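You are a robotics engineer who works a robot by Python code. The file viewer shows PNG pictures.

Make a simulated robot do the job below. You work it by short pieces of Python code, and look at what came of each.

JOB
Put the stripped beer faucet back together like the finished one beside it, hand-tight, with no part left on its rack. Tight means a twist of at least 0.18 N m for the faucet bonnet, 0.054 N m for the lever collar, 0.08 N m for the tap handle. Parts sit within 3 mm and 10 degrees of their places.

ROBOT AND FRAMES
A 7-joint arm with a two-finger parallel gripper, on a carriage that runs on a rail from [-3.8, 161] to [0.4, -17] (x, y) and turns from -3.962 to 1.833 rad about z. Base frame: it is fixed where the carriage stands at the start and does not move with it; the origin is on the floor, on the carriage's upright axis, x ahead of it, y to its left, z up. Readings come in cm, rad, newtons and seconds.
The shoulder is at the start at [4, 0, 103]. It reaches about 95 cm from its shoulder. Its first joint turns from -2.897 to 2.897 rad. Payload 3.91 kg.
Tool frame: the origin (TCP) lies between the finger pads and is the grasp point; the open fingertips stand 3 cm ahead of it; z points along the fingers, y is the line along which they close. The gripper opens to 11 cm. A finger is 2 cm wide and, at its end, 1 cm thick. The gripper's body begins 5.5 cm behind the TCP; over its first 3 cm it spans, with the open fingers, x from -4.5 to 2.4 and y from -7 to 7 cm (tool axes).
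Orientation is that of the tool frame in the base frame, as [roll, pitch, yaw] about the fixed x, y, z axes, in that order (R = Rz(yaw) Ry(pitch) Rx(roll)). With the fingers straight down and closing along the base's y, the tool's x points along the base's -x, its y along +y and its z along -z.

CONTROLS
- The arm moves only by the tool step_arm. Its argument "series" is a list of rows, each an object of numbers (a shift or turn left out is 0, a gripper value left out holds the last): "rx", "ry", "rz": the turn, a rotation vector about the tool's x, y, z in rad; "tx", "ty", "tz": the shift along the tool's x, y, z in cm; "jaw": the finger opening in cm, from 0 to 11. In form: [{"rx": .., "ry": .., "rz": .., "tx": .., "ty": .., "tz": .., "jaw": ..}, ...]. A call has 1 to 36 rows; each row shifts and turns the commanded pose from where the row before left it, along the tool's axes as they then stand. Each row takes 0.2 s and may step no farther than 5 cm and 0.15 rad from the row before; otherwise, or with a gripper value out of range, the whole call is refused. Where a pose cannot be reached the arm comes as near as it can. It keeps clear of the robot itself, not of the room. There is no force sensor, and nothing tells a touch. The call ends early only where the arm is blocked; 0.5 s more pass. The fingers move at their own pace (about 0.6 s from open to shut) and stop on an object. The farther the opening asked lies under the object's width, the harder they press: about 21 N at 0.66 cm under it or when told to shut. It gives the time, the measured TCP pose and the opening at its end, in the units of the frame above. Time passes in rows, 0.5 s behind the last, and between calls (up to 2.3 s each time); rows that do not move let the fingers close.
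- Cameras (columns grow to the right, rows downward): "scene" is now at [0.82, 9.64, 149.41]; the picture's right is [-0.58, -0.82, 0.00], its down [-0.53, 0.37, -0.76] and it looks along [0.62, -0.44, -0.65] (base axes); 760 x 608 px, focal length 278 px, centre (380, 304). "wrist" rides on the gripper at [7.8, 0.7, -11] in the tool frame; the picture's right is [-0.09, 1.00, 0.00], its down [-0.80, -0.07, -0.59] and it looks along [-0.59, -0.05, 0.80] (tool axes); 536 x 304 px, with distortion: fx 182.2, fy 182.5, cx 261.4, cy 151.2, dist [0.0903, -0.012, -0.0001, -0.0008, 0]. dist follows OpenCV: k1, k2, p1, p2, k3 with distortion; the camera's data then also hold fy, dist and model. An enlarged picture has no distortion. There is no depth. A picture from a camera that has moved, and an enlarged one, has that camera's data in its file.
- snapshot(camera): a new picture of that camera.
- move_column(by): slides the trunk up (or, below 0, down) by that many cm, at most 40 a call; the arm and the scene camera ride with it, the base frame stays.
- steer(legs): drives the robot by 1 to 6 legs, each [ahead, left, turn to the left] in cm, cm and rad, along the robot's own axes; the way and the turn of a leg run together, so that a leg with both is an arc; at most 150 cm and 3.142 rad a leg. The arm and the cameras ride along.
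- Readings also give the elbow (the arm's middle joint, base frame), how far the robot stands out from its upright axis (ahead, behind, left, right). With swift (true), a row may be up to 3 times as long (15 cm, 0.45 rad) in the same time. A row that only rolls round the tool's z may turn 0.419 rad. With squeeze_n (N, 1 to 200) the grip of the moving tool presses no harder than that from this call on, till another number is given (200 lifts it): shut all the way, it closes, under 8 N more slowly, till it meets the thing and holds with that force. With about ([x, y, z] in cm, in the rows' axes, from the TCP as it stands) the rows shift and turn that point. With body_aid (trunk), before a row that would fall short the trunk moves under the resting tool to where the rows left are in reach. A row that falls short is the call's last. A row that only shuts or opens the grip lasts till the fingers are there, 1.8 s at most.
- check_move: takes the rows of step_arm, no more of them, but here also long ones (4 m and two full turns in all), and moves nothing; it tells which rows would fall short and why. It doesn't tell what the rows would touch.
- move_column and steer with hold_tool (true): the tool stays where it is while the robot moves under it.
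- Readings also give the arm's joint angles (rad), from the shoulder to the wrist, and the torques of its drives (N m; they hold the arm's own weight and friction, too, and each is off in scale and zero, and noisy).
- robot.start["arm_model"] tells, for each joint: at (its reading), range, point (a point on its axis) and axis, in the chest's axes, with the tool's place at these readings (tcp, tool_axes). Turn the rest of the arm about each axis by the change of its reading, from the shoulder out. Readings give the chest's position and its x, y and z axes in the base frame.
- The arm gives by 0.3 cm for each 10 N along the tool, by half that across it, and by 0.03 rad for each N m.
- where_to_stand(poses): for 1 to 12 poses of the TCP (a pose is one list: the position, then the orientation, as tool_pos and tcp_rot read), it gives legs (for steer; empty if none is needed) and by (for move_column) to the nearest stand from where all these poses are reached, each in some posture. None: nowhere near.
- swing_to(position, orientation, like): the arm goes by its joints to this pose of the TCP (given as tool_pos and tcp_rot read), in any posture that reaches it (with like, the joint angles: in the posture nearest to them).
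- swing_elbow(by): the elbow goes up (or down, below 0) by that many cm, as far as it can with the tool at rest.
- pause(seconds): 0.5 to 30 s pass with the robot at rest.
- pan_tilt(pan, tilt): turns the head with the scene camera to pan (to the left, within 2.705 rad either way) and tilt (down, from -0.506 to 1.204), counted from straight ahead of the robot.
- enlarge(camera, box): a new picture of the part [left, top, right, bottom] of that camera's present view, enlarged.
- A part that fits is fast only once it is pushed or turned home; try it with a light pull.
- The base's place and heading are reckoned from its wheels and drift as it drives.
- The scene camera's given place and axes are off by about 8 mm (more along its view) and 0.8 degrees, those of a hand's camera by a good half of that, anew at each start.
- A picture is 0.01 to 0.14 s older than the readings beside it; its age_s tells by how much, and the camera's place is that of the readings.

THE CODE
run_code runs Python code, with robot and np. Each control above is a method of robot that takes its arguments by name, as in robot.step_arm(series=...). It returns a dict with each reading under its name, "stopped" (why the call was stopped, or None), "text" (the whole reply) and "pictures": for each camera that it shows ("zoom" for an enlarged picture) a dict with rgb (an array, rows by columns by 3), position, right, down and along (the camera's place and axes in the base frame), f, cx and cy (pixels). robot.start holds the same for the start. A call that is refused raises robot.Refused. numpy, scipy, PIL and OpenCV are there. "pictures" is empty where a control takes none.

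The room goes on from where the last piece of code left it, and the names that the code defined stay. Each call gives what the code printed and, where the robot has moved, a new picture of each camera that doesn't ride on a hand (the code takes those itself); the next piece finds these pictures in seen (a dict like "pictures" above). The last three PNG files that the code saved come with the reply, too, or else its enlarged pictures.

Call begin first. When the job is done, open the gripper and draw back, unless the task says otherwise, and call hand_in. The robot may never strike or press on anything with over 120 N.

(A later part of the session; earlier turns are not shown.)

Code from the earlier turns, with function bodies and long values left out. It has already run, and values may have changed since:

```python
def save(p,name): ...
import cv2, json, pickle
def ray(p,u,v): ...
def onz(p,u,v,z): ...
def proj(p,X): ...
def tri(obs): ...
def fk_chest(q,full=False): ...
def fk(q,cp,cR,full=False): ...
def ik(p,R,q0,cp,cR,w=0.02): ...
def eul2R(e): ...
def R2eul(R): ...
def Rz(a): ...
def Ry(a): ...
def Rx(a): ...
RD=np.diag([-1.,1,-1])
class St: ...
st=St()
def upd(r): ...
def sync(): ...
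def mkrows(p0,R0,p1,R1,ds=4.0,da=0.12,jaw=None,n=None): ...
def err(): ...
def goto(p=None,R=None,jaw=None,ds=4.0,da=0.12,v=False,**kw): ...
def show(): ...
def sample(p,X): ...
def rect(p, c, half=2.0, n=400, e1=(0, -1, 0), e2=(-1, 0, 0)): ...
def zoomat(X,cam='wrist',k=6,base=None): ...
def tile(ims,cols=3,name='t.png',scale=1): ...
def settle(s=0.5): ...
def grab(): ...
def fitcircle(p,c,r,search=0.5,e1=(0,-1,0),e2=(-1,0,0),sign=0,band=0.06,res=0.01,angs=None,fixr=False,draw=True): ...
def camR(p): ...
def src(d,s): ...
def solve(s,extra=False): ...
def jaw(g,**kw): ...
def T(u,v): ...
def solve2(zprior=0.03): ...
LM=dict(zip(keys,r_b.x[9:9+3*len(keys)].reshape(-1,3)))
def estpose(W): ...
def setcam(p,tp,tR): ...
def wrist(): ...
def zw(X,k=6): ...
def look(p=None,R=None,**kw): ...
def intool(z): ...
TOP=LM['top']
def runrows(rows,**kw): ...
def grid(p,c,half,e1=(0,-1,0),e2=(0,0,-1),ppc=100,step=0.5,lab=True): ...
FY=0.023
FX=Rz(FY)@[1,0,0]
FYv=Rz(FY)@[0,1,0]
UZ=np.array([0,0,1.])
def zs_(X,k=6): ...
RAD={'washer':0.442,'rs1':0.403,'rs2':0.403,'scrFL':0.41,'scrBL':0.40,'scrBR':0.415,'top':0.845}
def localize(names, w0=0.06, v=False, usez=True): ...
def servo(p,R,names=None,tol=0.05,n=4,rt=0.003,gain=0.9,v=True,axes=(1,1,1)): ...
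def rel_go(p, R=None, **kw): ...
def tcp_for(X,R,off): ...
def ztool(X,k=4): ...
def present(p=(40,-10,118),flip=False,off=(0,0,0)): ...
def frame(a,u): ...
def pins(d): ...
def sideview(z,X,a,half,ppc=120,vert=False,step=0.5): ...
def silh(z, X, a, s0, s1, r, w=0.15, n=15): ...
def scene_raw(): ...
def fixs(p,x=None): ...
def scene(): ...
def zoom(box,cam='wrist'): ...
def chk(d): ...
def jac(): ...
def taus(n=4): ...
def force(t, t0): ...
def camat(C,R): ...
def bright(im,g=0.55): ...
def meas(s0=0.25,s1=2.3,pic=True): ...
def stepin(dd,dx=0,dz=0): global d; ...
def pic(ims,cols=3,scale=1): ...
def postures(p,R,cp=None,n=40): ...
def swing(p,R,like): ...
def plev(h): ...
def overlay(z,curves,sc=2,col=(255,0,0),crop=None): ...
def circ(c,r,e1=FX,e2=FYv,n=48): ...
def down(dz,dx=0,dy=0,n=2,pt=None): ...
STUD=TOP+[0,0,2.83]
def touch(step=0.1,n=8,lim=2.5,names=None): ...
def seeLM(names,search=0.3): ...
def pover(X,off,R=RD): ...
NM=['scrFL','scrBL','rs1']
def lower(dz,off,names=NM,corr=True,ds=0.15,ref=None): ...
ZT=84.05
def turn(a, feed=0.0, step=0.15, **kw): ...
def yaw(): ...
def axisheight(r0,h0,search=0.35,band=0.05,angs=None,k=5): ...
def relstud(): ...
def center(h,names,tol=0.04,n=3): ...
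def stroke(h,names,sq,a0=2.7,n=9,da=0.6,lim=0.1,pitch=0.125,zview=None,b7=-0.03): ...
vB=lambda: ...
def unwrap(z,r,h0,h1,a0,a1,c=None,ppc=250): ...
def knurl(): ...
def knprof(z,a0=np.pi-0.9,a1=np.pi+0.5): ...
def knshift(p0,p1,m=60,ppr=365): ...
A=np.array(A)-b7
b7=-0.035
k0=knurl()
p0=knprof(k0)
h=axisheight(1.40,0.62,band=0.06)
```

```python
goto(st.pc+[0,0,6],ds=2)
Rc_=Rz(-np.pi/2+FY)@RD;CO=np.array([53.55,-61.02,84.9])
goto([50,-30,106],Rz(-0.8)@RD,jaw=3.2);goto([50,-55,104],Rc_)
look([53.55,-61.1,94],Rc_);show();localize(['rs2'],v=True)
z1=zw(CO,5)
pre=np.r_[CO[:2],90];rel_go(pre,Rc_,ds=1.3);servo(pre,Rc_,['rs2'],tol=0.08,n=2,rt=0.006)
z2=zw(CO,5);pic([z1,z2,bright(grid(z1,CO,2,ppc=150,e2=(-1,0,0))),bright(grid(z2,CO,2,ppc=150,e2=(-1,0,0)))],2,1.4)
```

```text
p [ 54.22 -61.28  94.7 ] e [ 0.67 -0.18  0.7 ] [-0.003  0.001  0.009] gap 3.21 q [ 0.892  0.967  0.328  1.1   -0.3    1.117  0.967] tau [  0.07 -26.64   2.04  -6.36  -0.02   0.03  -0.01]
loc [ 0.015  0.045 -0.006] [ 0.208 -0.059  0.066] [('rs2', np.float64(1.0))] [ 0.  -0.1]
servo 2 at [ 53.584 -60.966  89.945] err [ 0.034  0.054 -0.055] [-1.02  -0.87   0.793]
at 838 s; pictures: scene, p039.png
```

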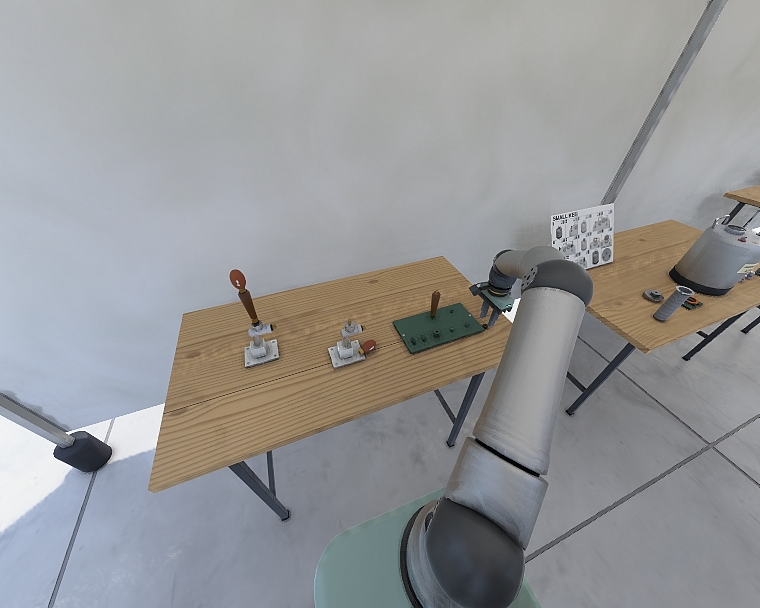

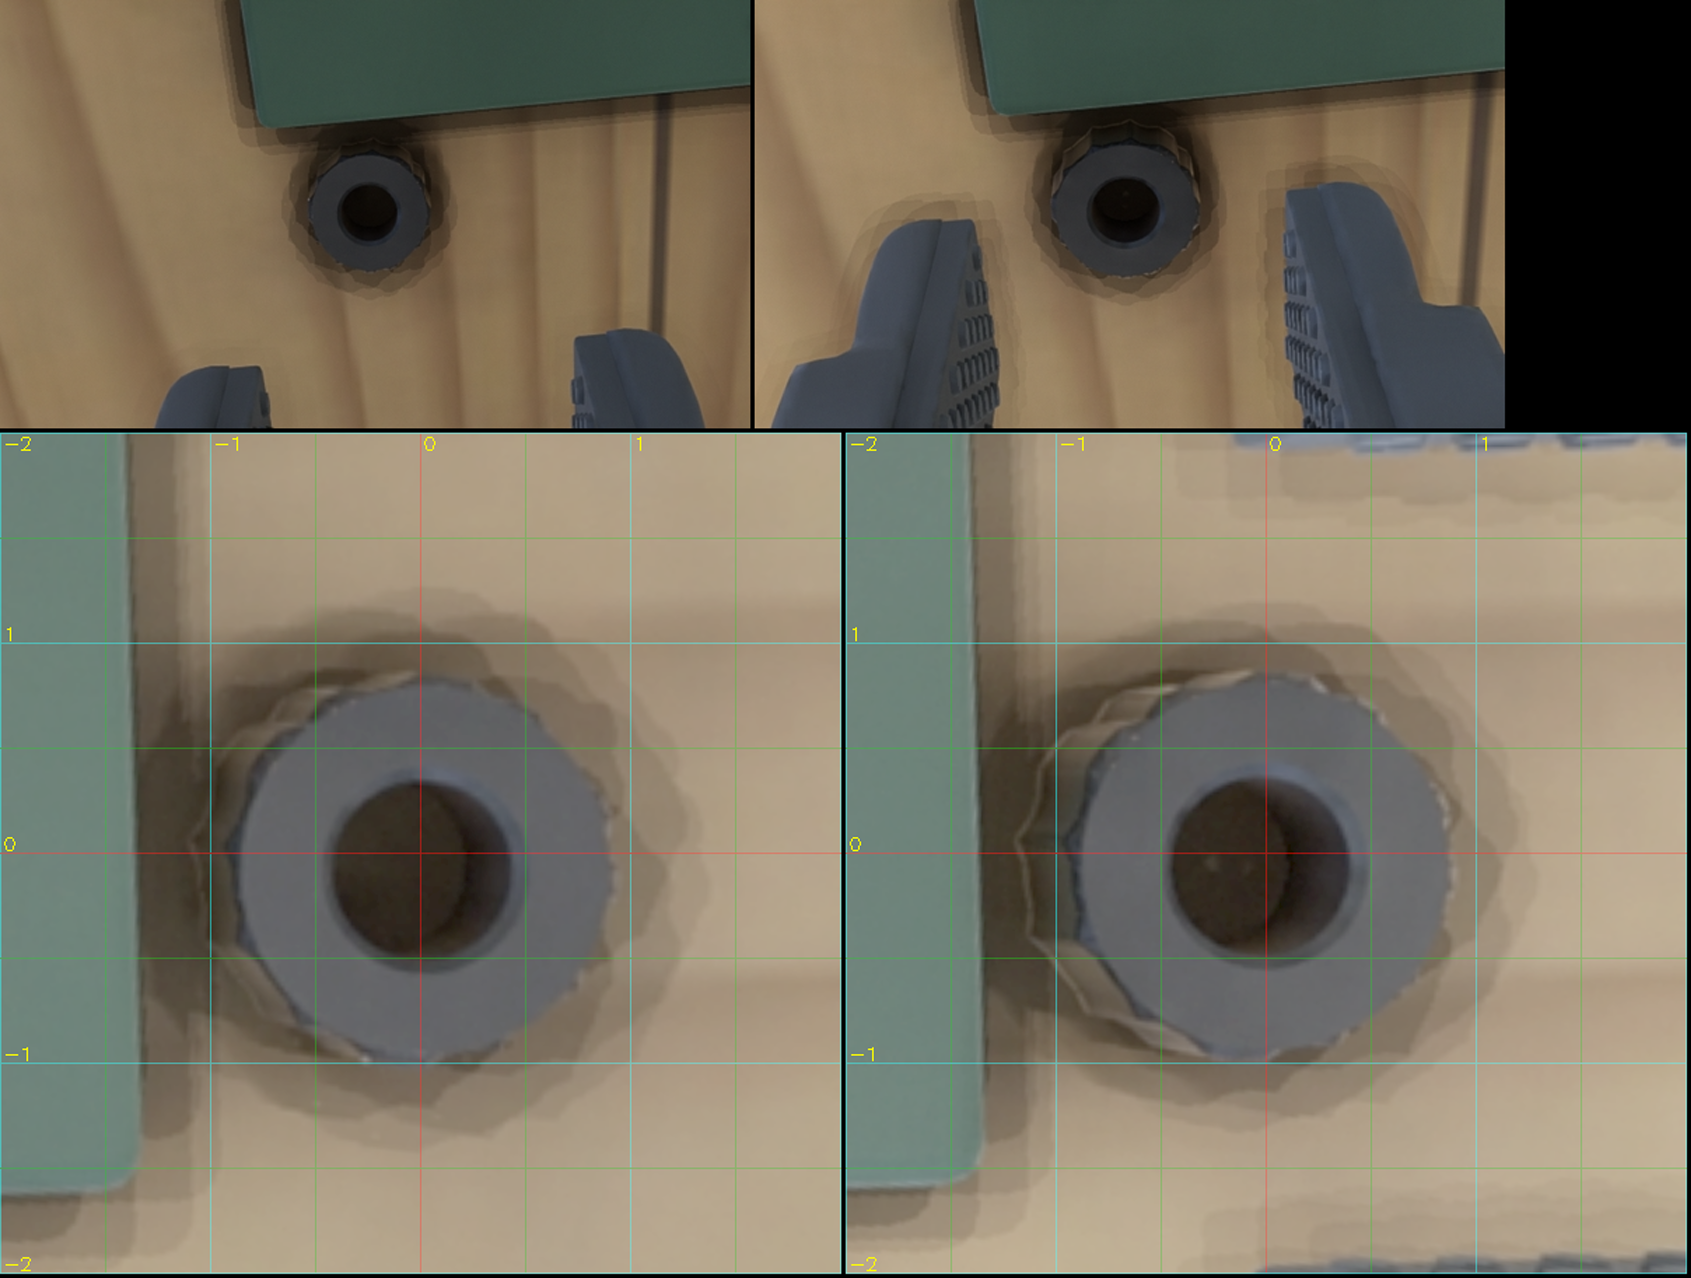

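```python
def rs():st.pc=st.pe.copy()
rs()
CO=np.array([53.48,-61.02,84.9]);LM['col']=CO.copy();RAD['col']=0.435
pg=np.r_[CO[:2],ZT+3.05+0.1]+[0,-0.02,0]
rel_go(pg+[0,0,1.2],Rc_,ds=0.8,jaw=2.8);servo(pg+[0,0,1.2],Rc_,['rs2'],tol=0.05,n=2,rt=0.005);t0=taus(2)
rel_go(pg,Rc_,ds=0.4);servo(pg,Rc_,['rs2'],tol=0.05,n=2,rt=0.01);print(force(taus(2),t0))
a=ztool([0,0,2.3],5)
print(jaw(0,squeeze_n=12));look();localize(['rs2']);zg=st.pe[2]
goto(st.pc+[0,-0.1,3],ds=0.6);look();z=intool(ztool([0,0,2.3],6));zt=zg-84.9
C,r,inl,im=fitcircle(z,[0,0,zt],0.43,0.3,e1=(0,1,0),e2=(-1,0,0),band=0.05);print(C,r,inl)
pic([a,z,bright(cv2.resize(im,(306,306)))],3,1.3)
```

```text
servo 1 at [ 53.455 -61.039  88.422] err [-0.025  0.001  0.022] [-0.028 -0.156  1.161]
servo 1 at [ 53.509 -61.018  87.207] err [0.029 0.022 0.007] [-1.346 -0.509  1.659]
[ 0.012  0.139 -0.013]
1.79
[ 0.022 -0.001  2.307] 0.43212251085778564 1.0
at 848 s; pictures: scene, p040.png
```

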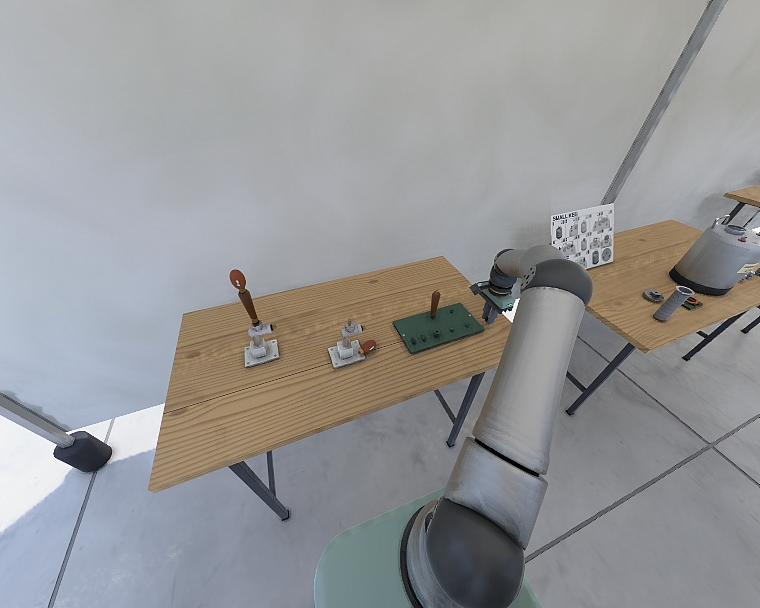

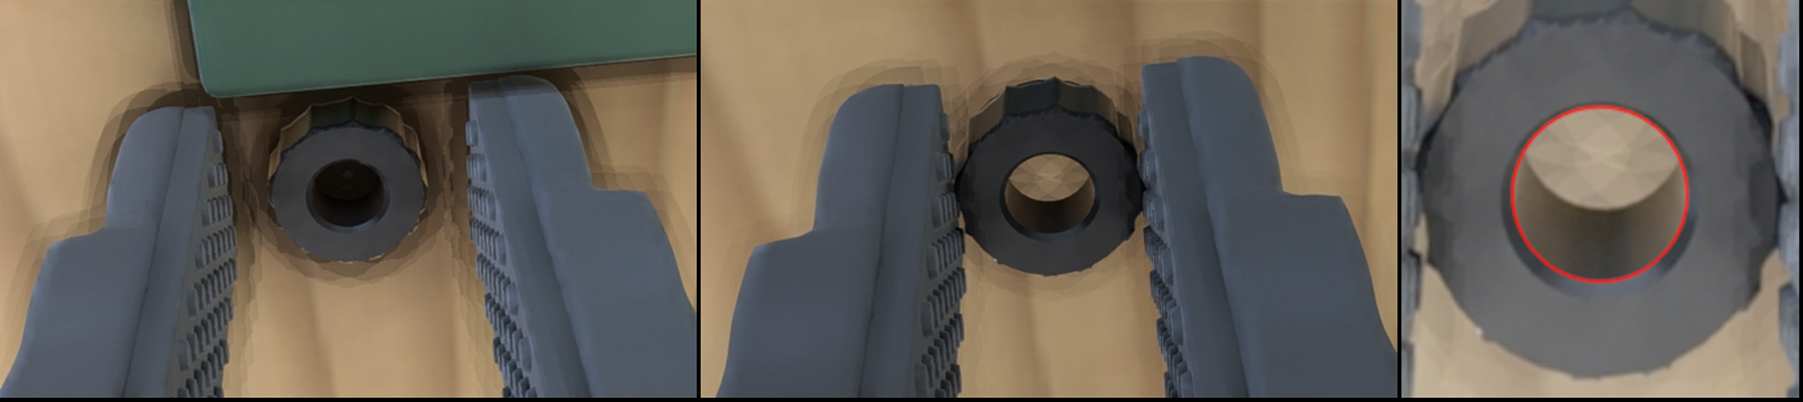

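```python
offC=np.array([-0.01,0,3.16])
goto([51,-58,104],ds=3);goto([50,-30,107],Rz(-0.6)@RD);goto(pover(STUD+[0,0,3.5],offC),RD);look();localize(NM)
tg=pover(STUD+[0,0,0.3],offC);rel_go(tg,RD,ds=0.8);servo(tg,RD,NM,tol=0.035,n=5,rt=0.005);rs();t0=taus(3)
for dz in [0.2]+[0.12]*12:
    f=lower(dz,offC,corr=False)
    if f[2]<-2.5:break
scene();pic([zw(STUD,4),zs_(STUD)['rgb'][150:456,112:648]],2,1.7)
```

```text
servo 5 at [ 58.368 -14.615 102.635] err [ 0.033  0.005 -0.047] [-5.246 -2.868  5.671]
[0.031 0.023 2.892] [ 0.67  -0.249 -1.363]
[-0.005  0.087  2.855] [ 1.33   2.185 -2.95 ]
at 865 s; pictures: scene, p041.png
```

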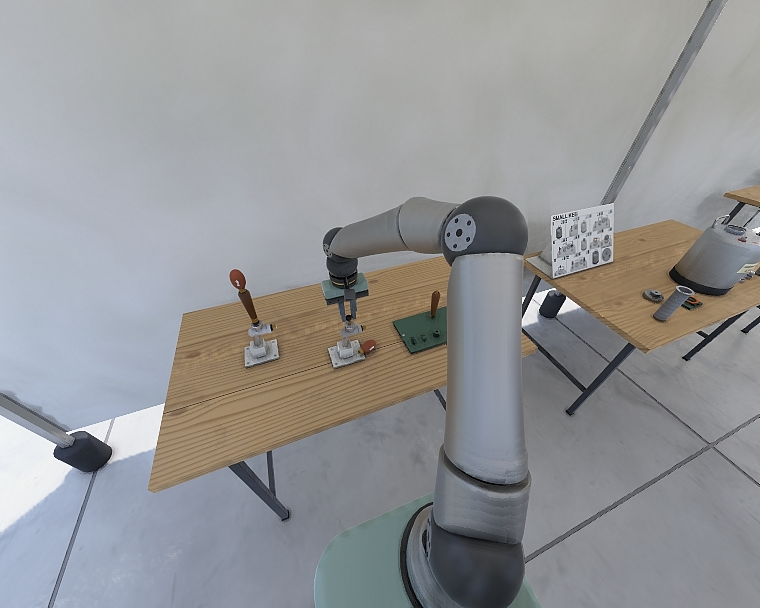

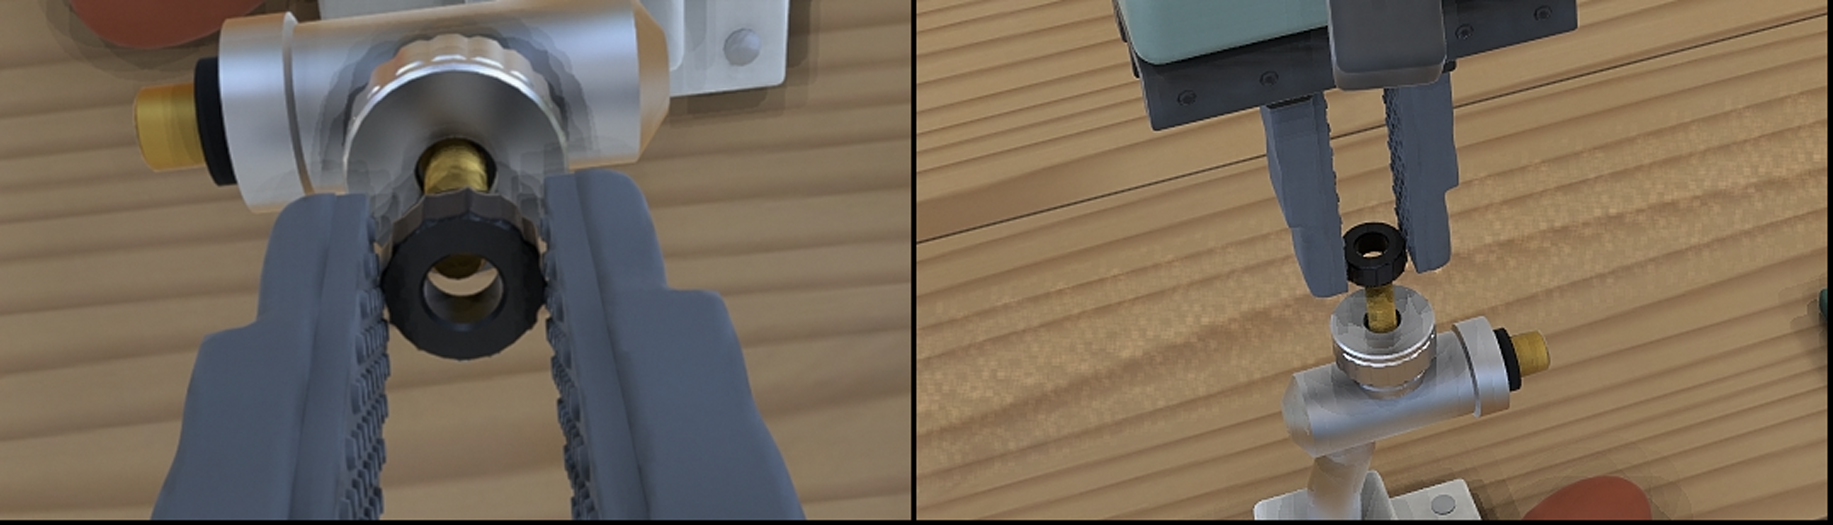

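```python
def thru():
    z=zw(STUD,6);return bright(grid(z,STUD,1.1,-FYv,-FX,350,0.25))
a=thru()
goto(st.pc+[0,-0.12,0.22],ds=0.1);f=force(taus(2),t0);wrist();localize(NM);print(st.pe+st.Re@offC-TOP,f);b=thru()
pic([a,b],2)
```

```text
[-0.024 -0.042  2.876] [-0.057  0.04  -0.54 ]
at 867 s; pictures: scene, p042.png
```

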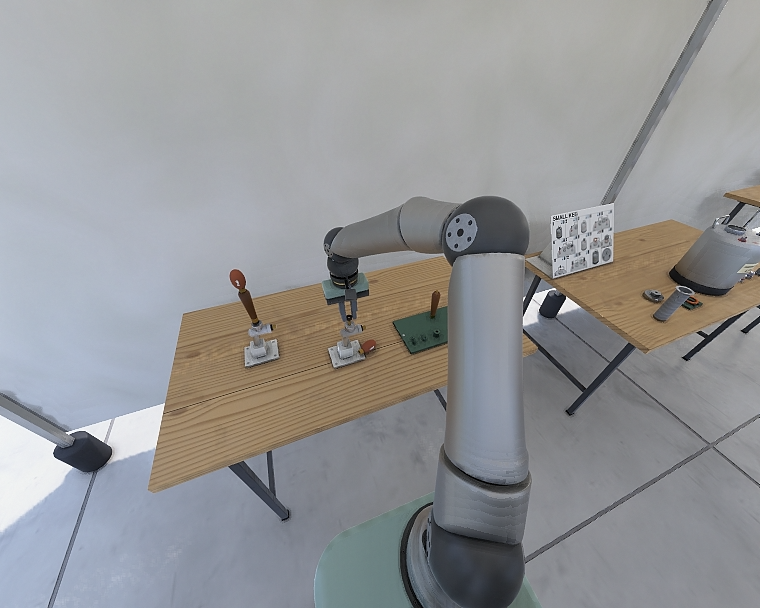

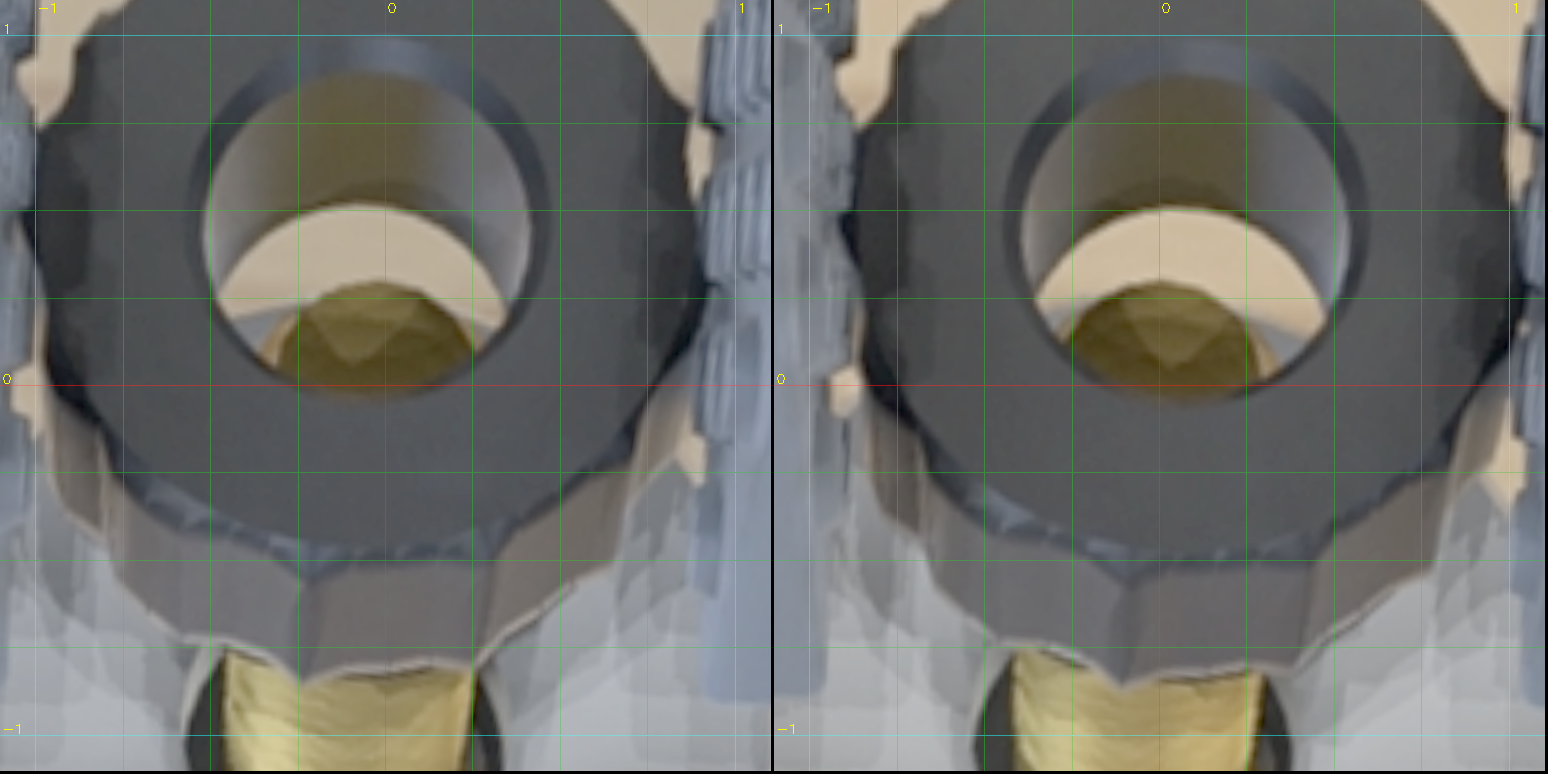

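```python
goto(st.pc+[0.02,0.04,0.0],ds=0.1)
f=lower(0.12,offC,corr=False);f=lower(0.08,offC,corr=False);a=thru()
ims=[a]
for i in range(4):
    turn(0.6,0.012);t7=st.tau[6];f=force(taus(2),t0);wrist();localize(NM);print(round(yaw(),2),'t7',round(t7-b7,2),st.pe+st.Re@offC-TOP,f)
    if i%2:ims.append(thru())
pic(ims,3)
```

```text
[0.022 0.001 2.872] [ 0.432  0.201 -2.827]
[-0.016 -0.009  2.677] [ 2.287 -0.707 -0.054]
-0.6 t7 0.05 [-0.001  0.007  2.754] [ 3.214 -2.015 -0.494]
-1.2 t7 0.05 [0.015 0.043 2.754] [ 0.553 -1.126 -0.093]
-1.8 t7 -0.04 [0.128 0.018 2.849] [ 2.928 -2.601 -1.692]
-2.4 t7 0.06 [ 0.06  -0.013  2.731] [-0.564 -2.514  0.981]
at 879 s; pictures: scene, p043.png
```

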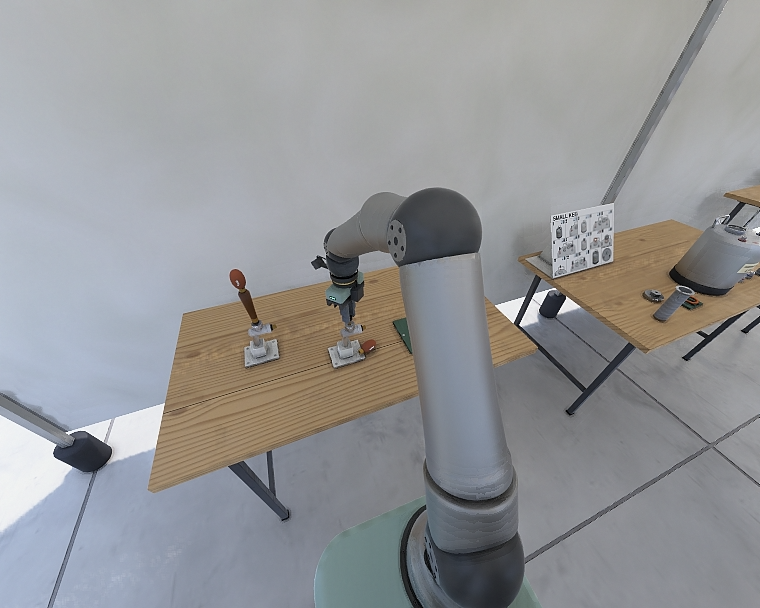

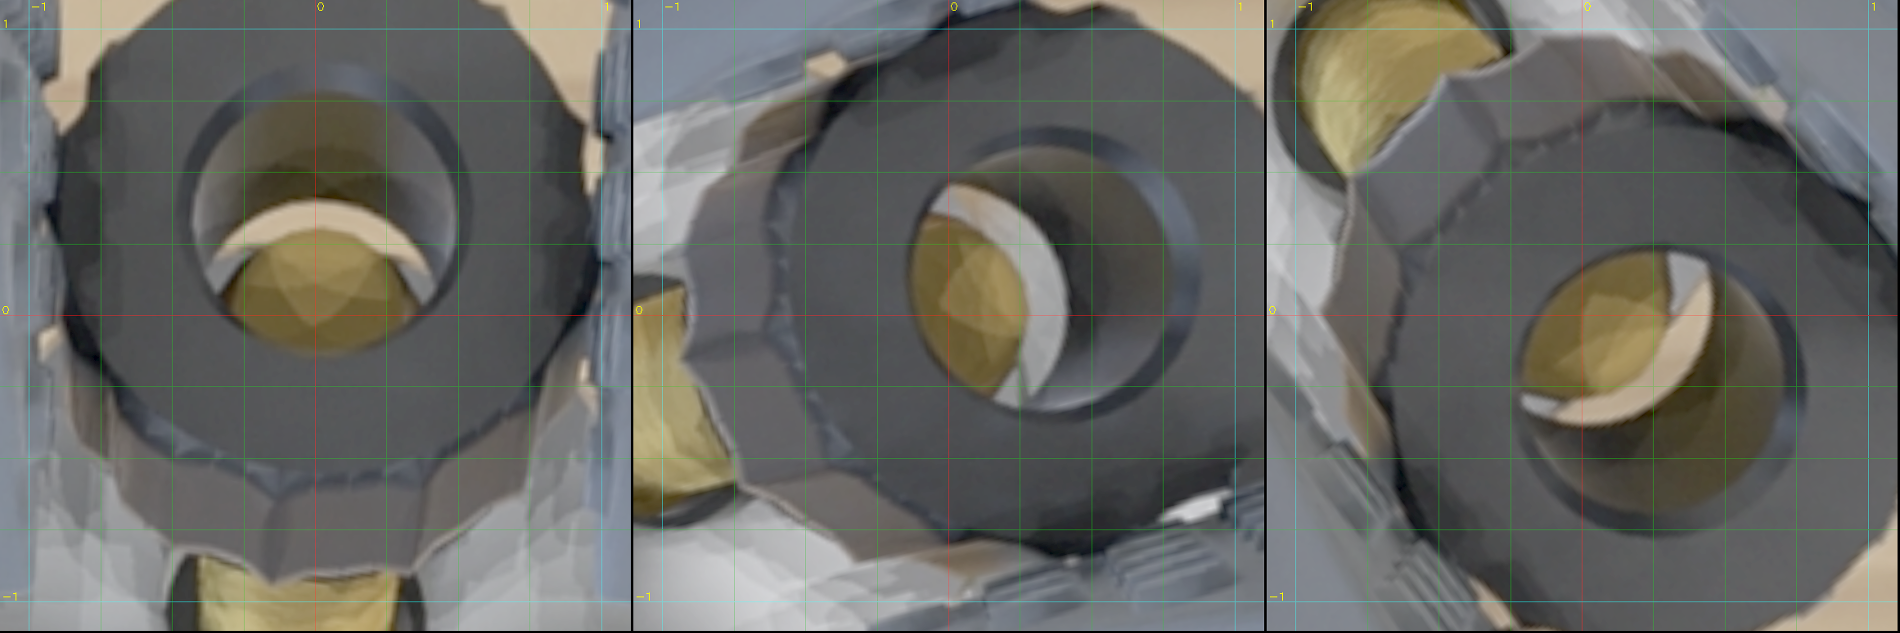

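```python
turn(-2.4);f=force(taus(2),t0);wrist();localize(NM);print(st.pe+st.Re@offC-TOP,f)
for dz in [0.12]*14:
    f=lower(dz,offC,corr=False)
    if f[2]<-3.5:break
pic([thru(),zw(STUD,4)],2)
```

```text
[-0.055 -0.055  2.755] [-0.143  0.105 -0.177]
[-0.047 -0.051  2.618] [-0.079  0.068 -0.579]
[-0.039 -0.05   2.536] [ 0.092 -0.004 -0.309]
[-0.025 -0.035  2.444] [ 2.2   -1.486 -0.666]
[-0.03  -0.067  2.301] [ 2.301 -2.291 -0.947]
[-0.023 -0.041  2.131] [ 2.896 -1.323 -1.121]
[-0.011 -0.038  2.003] [ 2.755 -2.183 -1.65 ]
[-0.009 -0.029  1.915] [ 3.059 -1.23  -1.416]
[-0.025 -0.015  1.82 ] [ 2.731 -2.488 -0.741]
[-0.011 -0.015  1.693] [ 3.201 -1.379 -0.325]
[-0.003 -0.003  1.691] [ 2.717 -2.508 -4.573]
at 898 s; pictures: scene, p044.png
```

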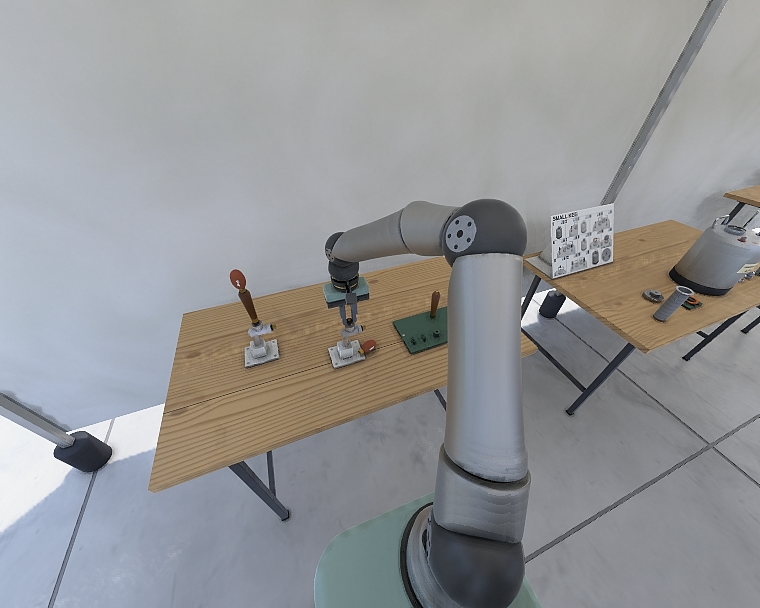

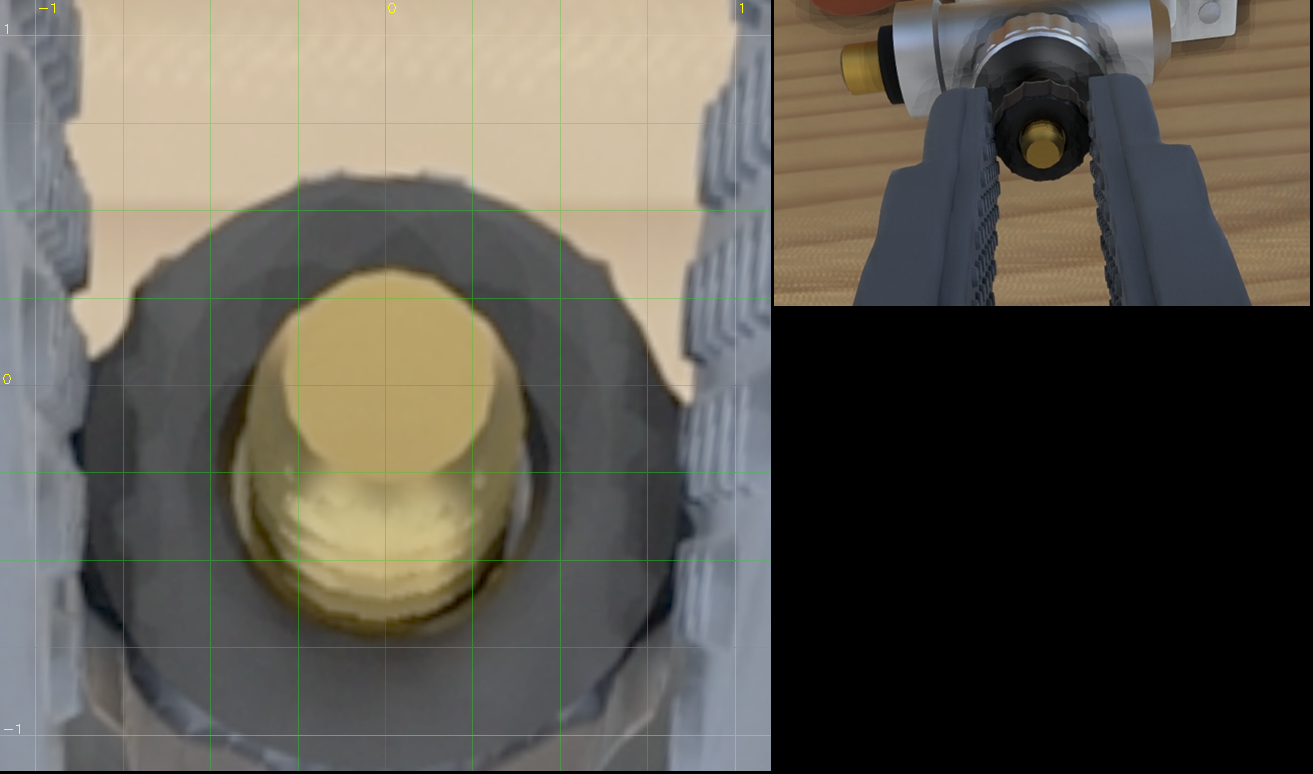

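```python
goto(st.pc+[-0.1,0.08,0.03],ds=0.1);print(force(taus(2),t0))
for i in range(3):
    turn(0.9,0.018);t7=st.tau[6];settle();wrist();localize(['stud']+NM);print(round(yaw(),2),'t7',round(t7-b7,2),st.pe-TOP,st.gap)
jaw(2.9);look();localize(['stud']+NM)
def colh(h0):
    y=np.arctan2(-st.Re[1,0],-st.Re[0,0])
    h=axisheight(0.885,h0,search=0.4,band=0.07,k=6);print('collar top',h[:3],st.pe-TOP);return h
h=colh(2.3);ims=[bright(cv2.resize(h[3],(400,400)))]
turn(-2.7,step=0.4);look();localize(['stud']+NM);h=colh(2.3);ims+=[bright(cv2.resize(h[3],(400,400)))]
scene();pic(ims+[zs_(STUD)['rgb'][150:550,180:580]],3,1.4)
```

```text
[-0.718  2.724 -3.196]
-0.9 t7 0.05 [-0.038  0.072  4.78 ] 1.77
-1.8 t7 0.05 [0.022 0.07  4.746] 1.74
-2.7 t7 0.02 [0.056 0.04  4.729] 1.74
collar top (array([ 0.007, -0.016,  2.194]), np.float64(0.9237241822274854), np.float64(0.6416666666666667)) [-0.035  0.062  4.624]
collar top (array([-0.   , -0.008,  2.213]), np.float64(0.92134556791037), np.float64(0.6166666666666667)) [-0.079  0.014  4.753]
at 909 s; pictures: scene, p045.png
```

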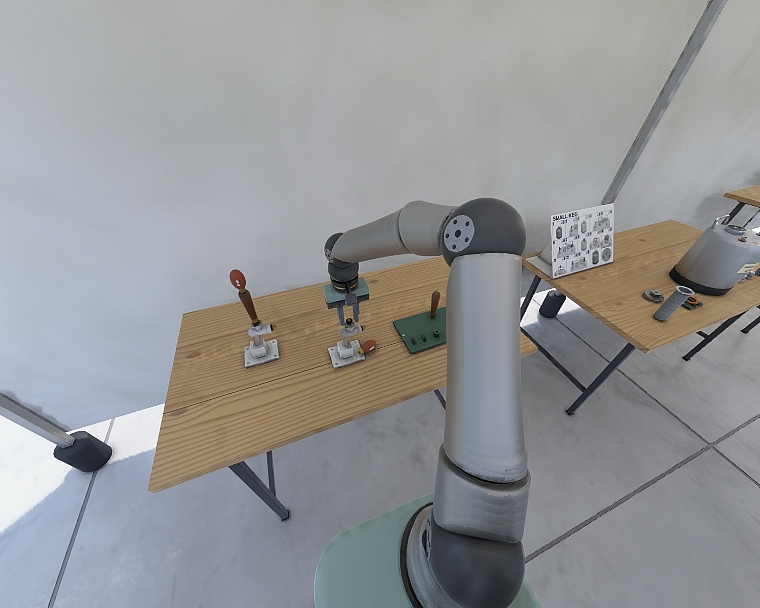

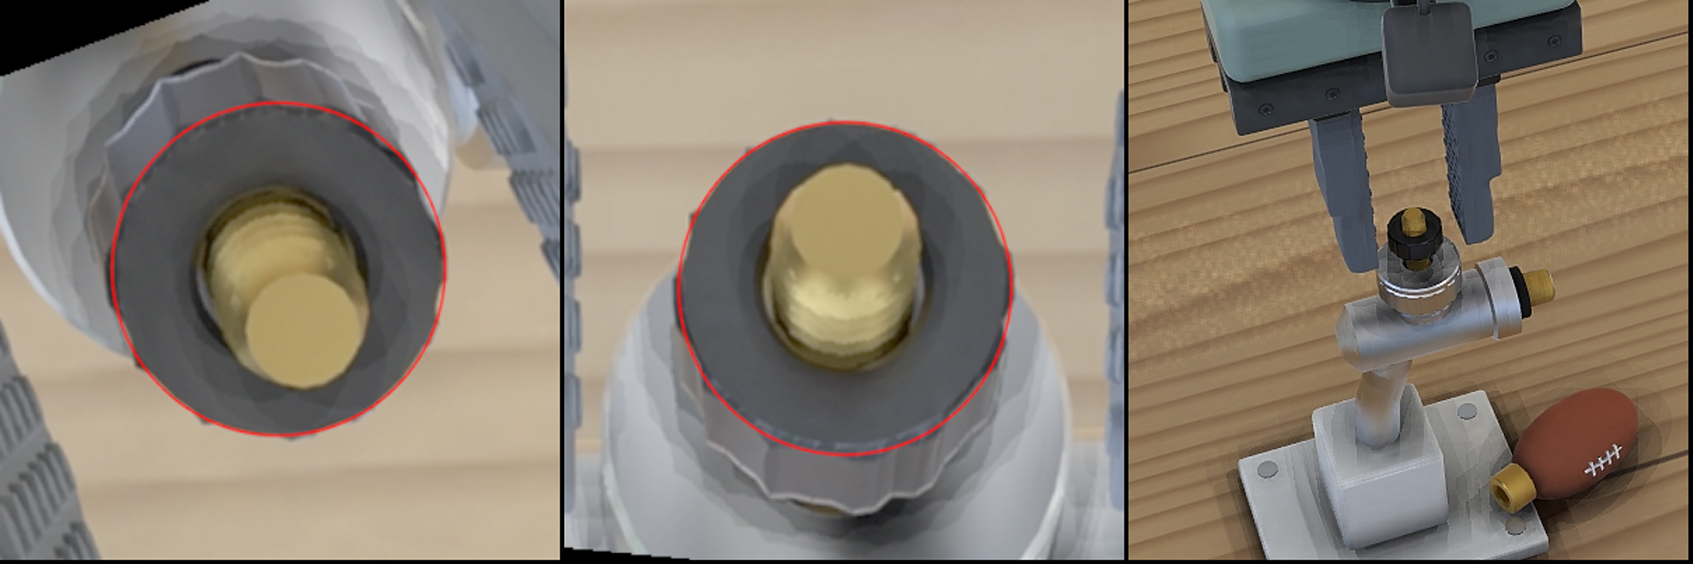

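```python
def fullstroke(top,sq,opening,dh=2.33,a0=2.7,ang=5.4,pitch=0.125,names=None,extra=0.03):
    turn(-(a0-yaw()),step=0.4);center(top+dh,['stud']+NM if names is None else names,tol=0.05,n=2)
    g=jaw(0,squeeze_n=sq);turn(ang,pitch*ang/2/np.pi+extra);t7=st.tau[6]-b7;g2=st.gap
    jaw(opening);print('gap',g,g2,'t7',round(t7,2))
top=2.21
for i in range(3):
    fullstroke(top,10,2.9);look();localize(['stud']+NM);h=colh(top-0.1);new=h[0][2]
    print('advance',top-new)
    stop=top-new<0.04;top=new
    if stop:break
pic([bright(cv2.resize(h[3],(400,400))),zw(STUD,4)],2,1.4)
```

```text
centred [0.023 0.058 0.016] [ 1.47  -5.667  0.   ]
gap 1.77 1.73 t7 0.1
collar top (array([ 0.004, -0.009,  2.037]), np.float64(0.9302256970829132), np.float64(0.5666666666666667)) [-0.003 -0.03   4.433]
advance 0.17349172163596105
centred [ 0.069 -0.003  0.049] [-1.949  1.886  0.   ]
gap 1.77 1.7 t7 0.08
collar top (array([ 0.002, -0.004,  1.883]), np.float64(0.9320593553048826), np.float64(0.4666666666666667)) [ 0.004 -0.003  4.404]
advance 0.153090501769924
centred [ 0.047  0.035 -0.029] [0.469 0.14  0.   ]
gap 1.76 1.69 t7 0.05
collar top (array([-0.002,  0.004,  1.741]), np.float64(0.9344557777104061), np.float64(0.5)) [0.01  0.086 4.058]
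advance 0.1424029182539357
at 954 s; pictures: scene, p046.png
```

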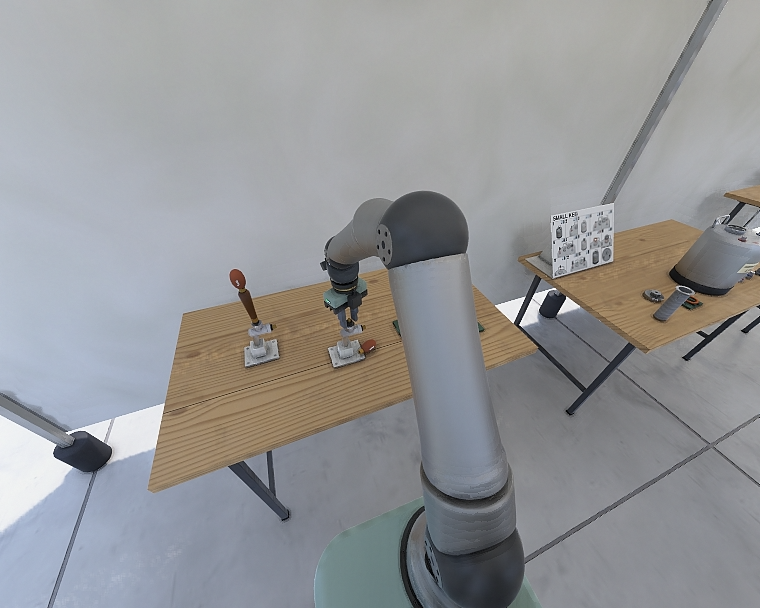

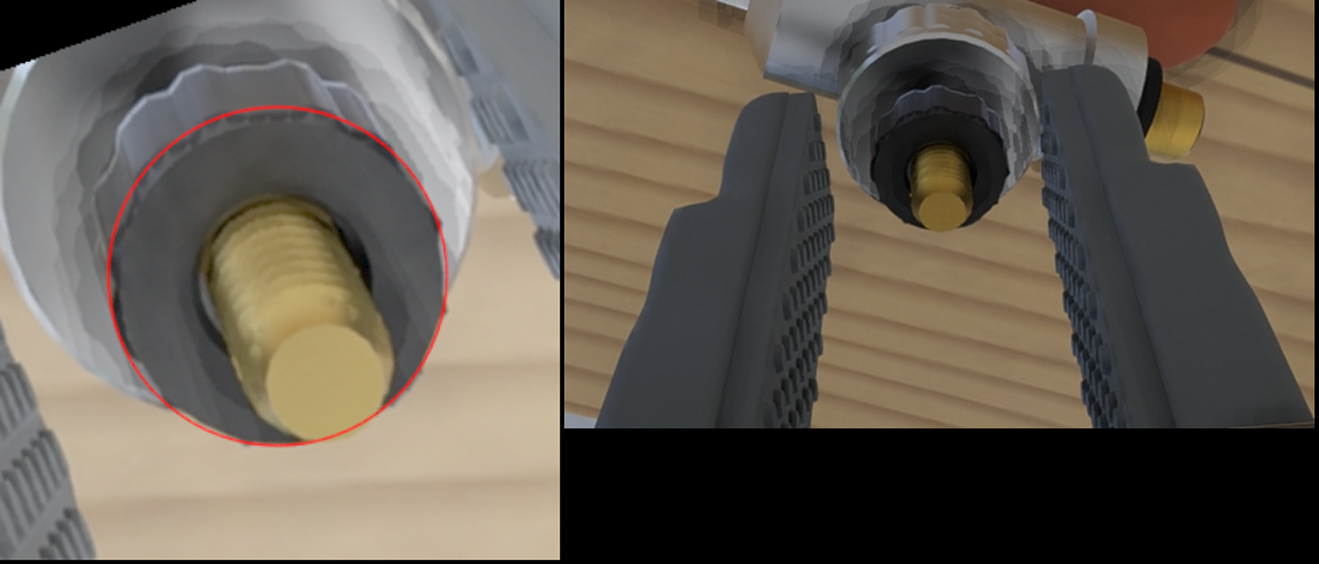

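```python
for i in range(3):
    fullstroke(top,10,2.9,dh=2.38,extra=0.0);look();localize(['stud']+NM);h=colh(top-0.08);new=h[0][2]
    print('advance',top-new)
    stop=top-new<0.06;top=new
    if stop:break
pic([bright(cv2.resize(h[3],(400,400))),zw(STUD,4)],2,1.4)
```

```text
centred [-0.016  0.025 -0.043] [ 0.387 -2.159  0.   ]
gap 1.77 1.71 t7 0.06
collar top (array([-0.005,  0.012,  1.625]), np.float64(0.9279390777699235), np.float64(0.48333333333333334)) [0.018 0.168 4.097]
advance 0.11630086275670237
centred [-0.035  0.038  0.005] [-1.514 -2.23  -0.   ]
gap 1.77 1.82 t7 0.08
collar top (array([-0.001,  0.002,  1.637]), np.float64(0.9221856408981605), np.float64(0.4583333333333333)) [ 0.077 -0.14   4.094]
advance -0.012268362541306033
at 983 s; pictures: scene, p047.png
```

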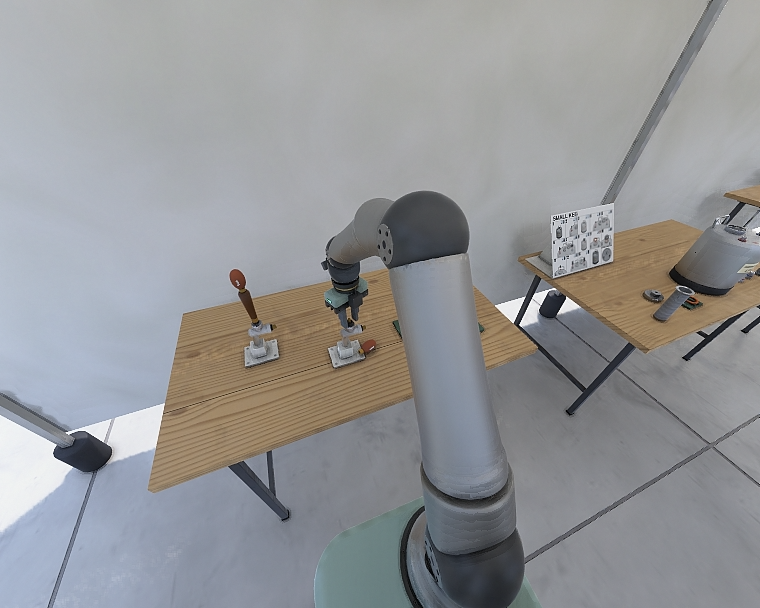

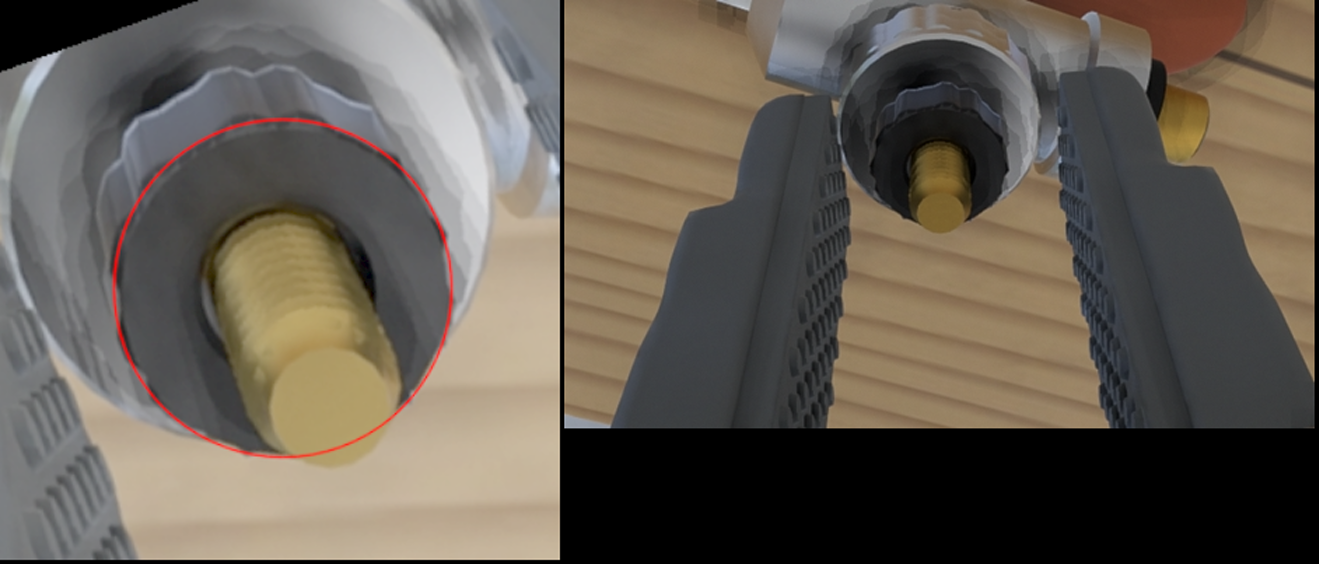

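```python
turn(-(0.5-yaw()),step=0.4);center(4.0,['stud']+NM);b7=taus(10)[6];print('bias',b7)
def cview():return bright(grid(zw(TOP+[0,0,1.4],6),TOP+[0,0,1.63],1.4,-FYv,-FX,130,5,False))
ims=[cview()]
print(jaw(0,squeeze_n=14));L=[]
for i in range(15):
    turn(0.07);t=st.tau[6];g=st.gap;settle();L.append([g,t-b7,st.tau[6]-b7])
    if i%3==2:wrist();localize(['stud']+NM);ims.append(cview())
    if t-b7>0.24:break
print(np.array(L).T.round(2))
jaw(2.9);pic(ims,6)
```

```text
centred [-0.    -0.007  0.024] [-3.514  0.037  0.   ]
bias -0.034
1.8
[[ 1.8   1.79  1.77  1.72  1.72  1.72  1.8   1.81  1.82  1.84  1.84  1.84  1.82  1.78  1.76]
 [ 0.02  0.04  0.04 -0.05  0.17  0.15  0.17  0.12  0.1   0.02  0.04  0.03 -0.01  0.   -0.03]
 [ 0.07  0.04  0.02 -0.1   0.14  0.13  0.11  0.11  0.09  0.09 -0.01  0.03  0.06  0.    0.02]]
at 1011 s; pictures: scene, p048.png
```

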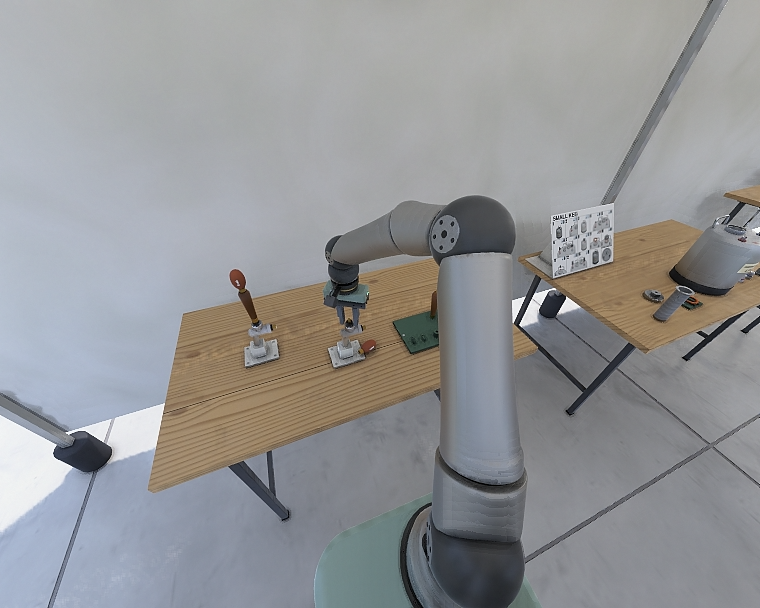

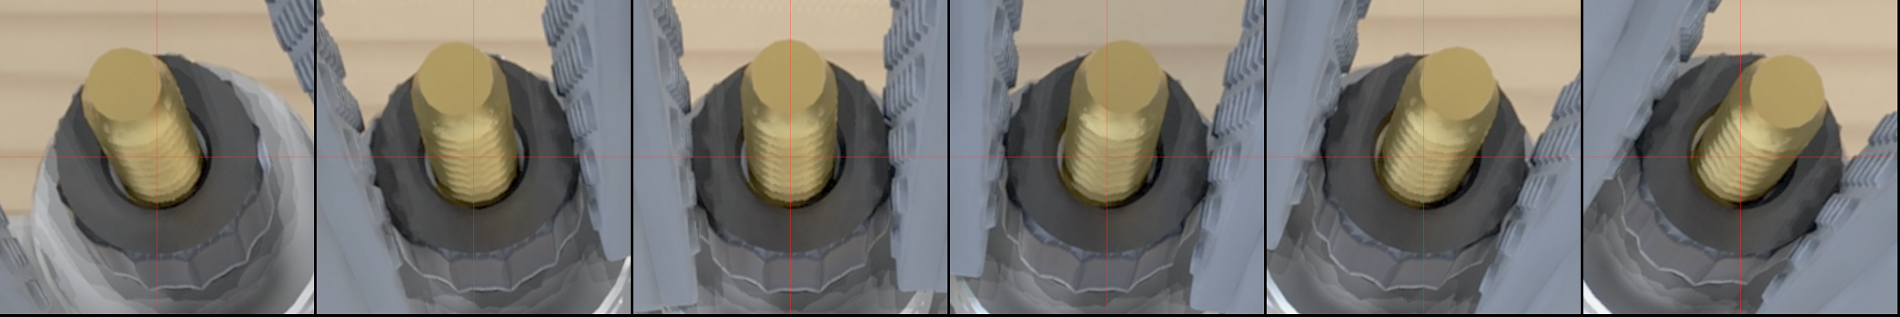

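```python
goto(st.pc+[0,0,5],ds=2);goto([54,-28,106],RD,jaw=4.5)
HT=np.array([63.06,-45.52,97.26])
look([55,-45.5,96],Ry(-0.6)@RD);localize(['rs1','rs2'],v=True);print(st.W['position'])
ha=zw(HT-[0,0,11.3],5);hb=zw(HT-[0,0,1.5],4)
goto([54,-45.5,104],Ry(-0.3)@RD);look([63,-45.5,104],RD);localize(['rs1','rs2'],v=True);hc=zw(HT,5);hd=zw(HT-[0,0,11.3],6);rs()
C,r,inl,im=fitcircle(hc,HT,0.4,0.3,band=0.07);print(C,r,inl)
pic([sideview(ha,HT-[0,0,11],UZ,(2,2),130,True),sideview(hb,HT-[0,0,1.5],UZ,(2,2),130,True),sideview(hd,HT-[0,0,11],UZ,(2,2),130,True),cv2.resize(im,(400,400))],4)
```

```text
loc [ 0.012  0.065 -0.026] [ 0.65   0.053 -0.057] [('rs1', np.float64(1.0)), ('rs2', np.float64(1.0))] [ 0.1  0.2  0.2 -0.3]
[ 44.026 -45.542 101.178]
loc [ 0.014  0.077 -0.043] [ 0.647 -0.064 -0.264] [('rs1', np.float64(1.0)), ('rs2', np.float64(1.0))] [-0.   0.2  0.3 -0.2]
[ 63.067 -45.494  97.26 ] 0.40263207688047675 1.0
at 1018 s; pictures: scene, p049.png
```

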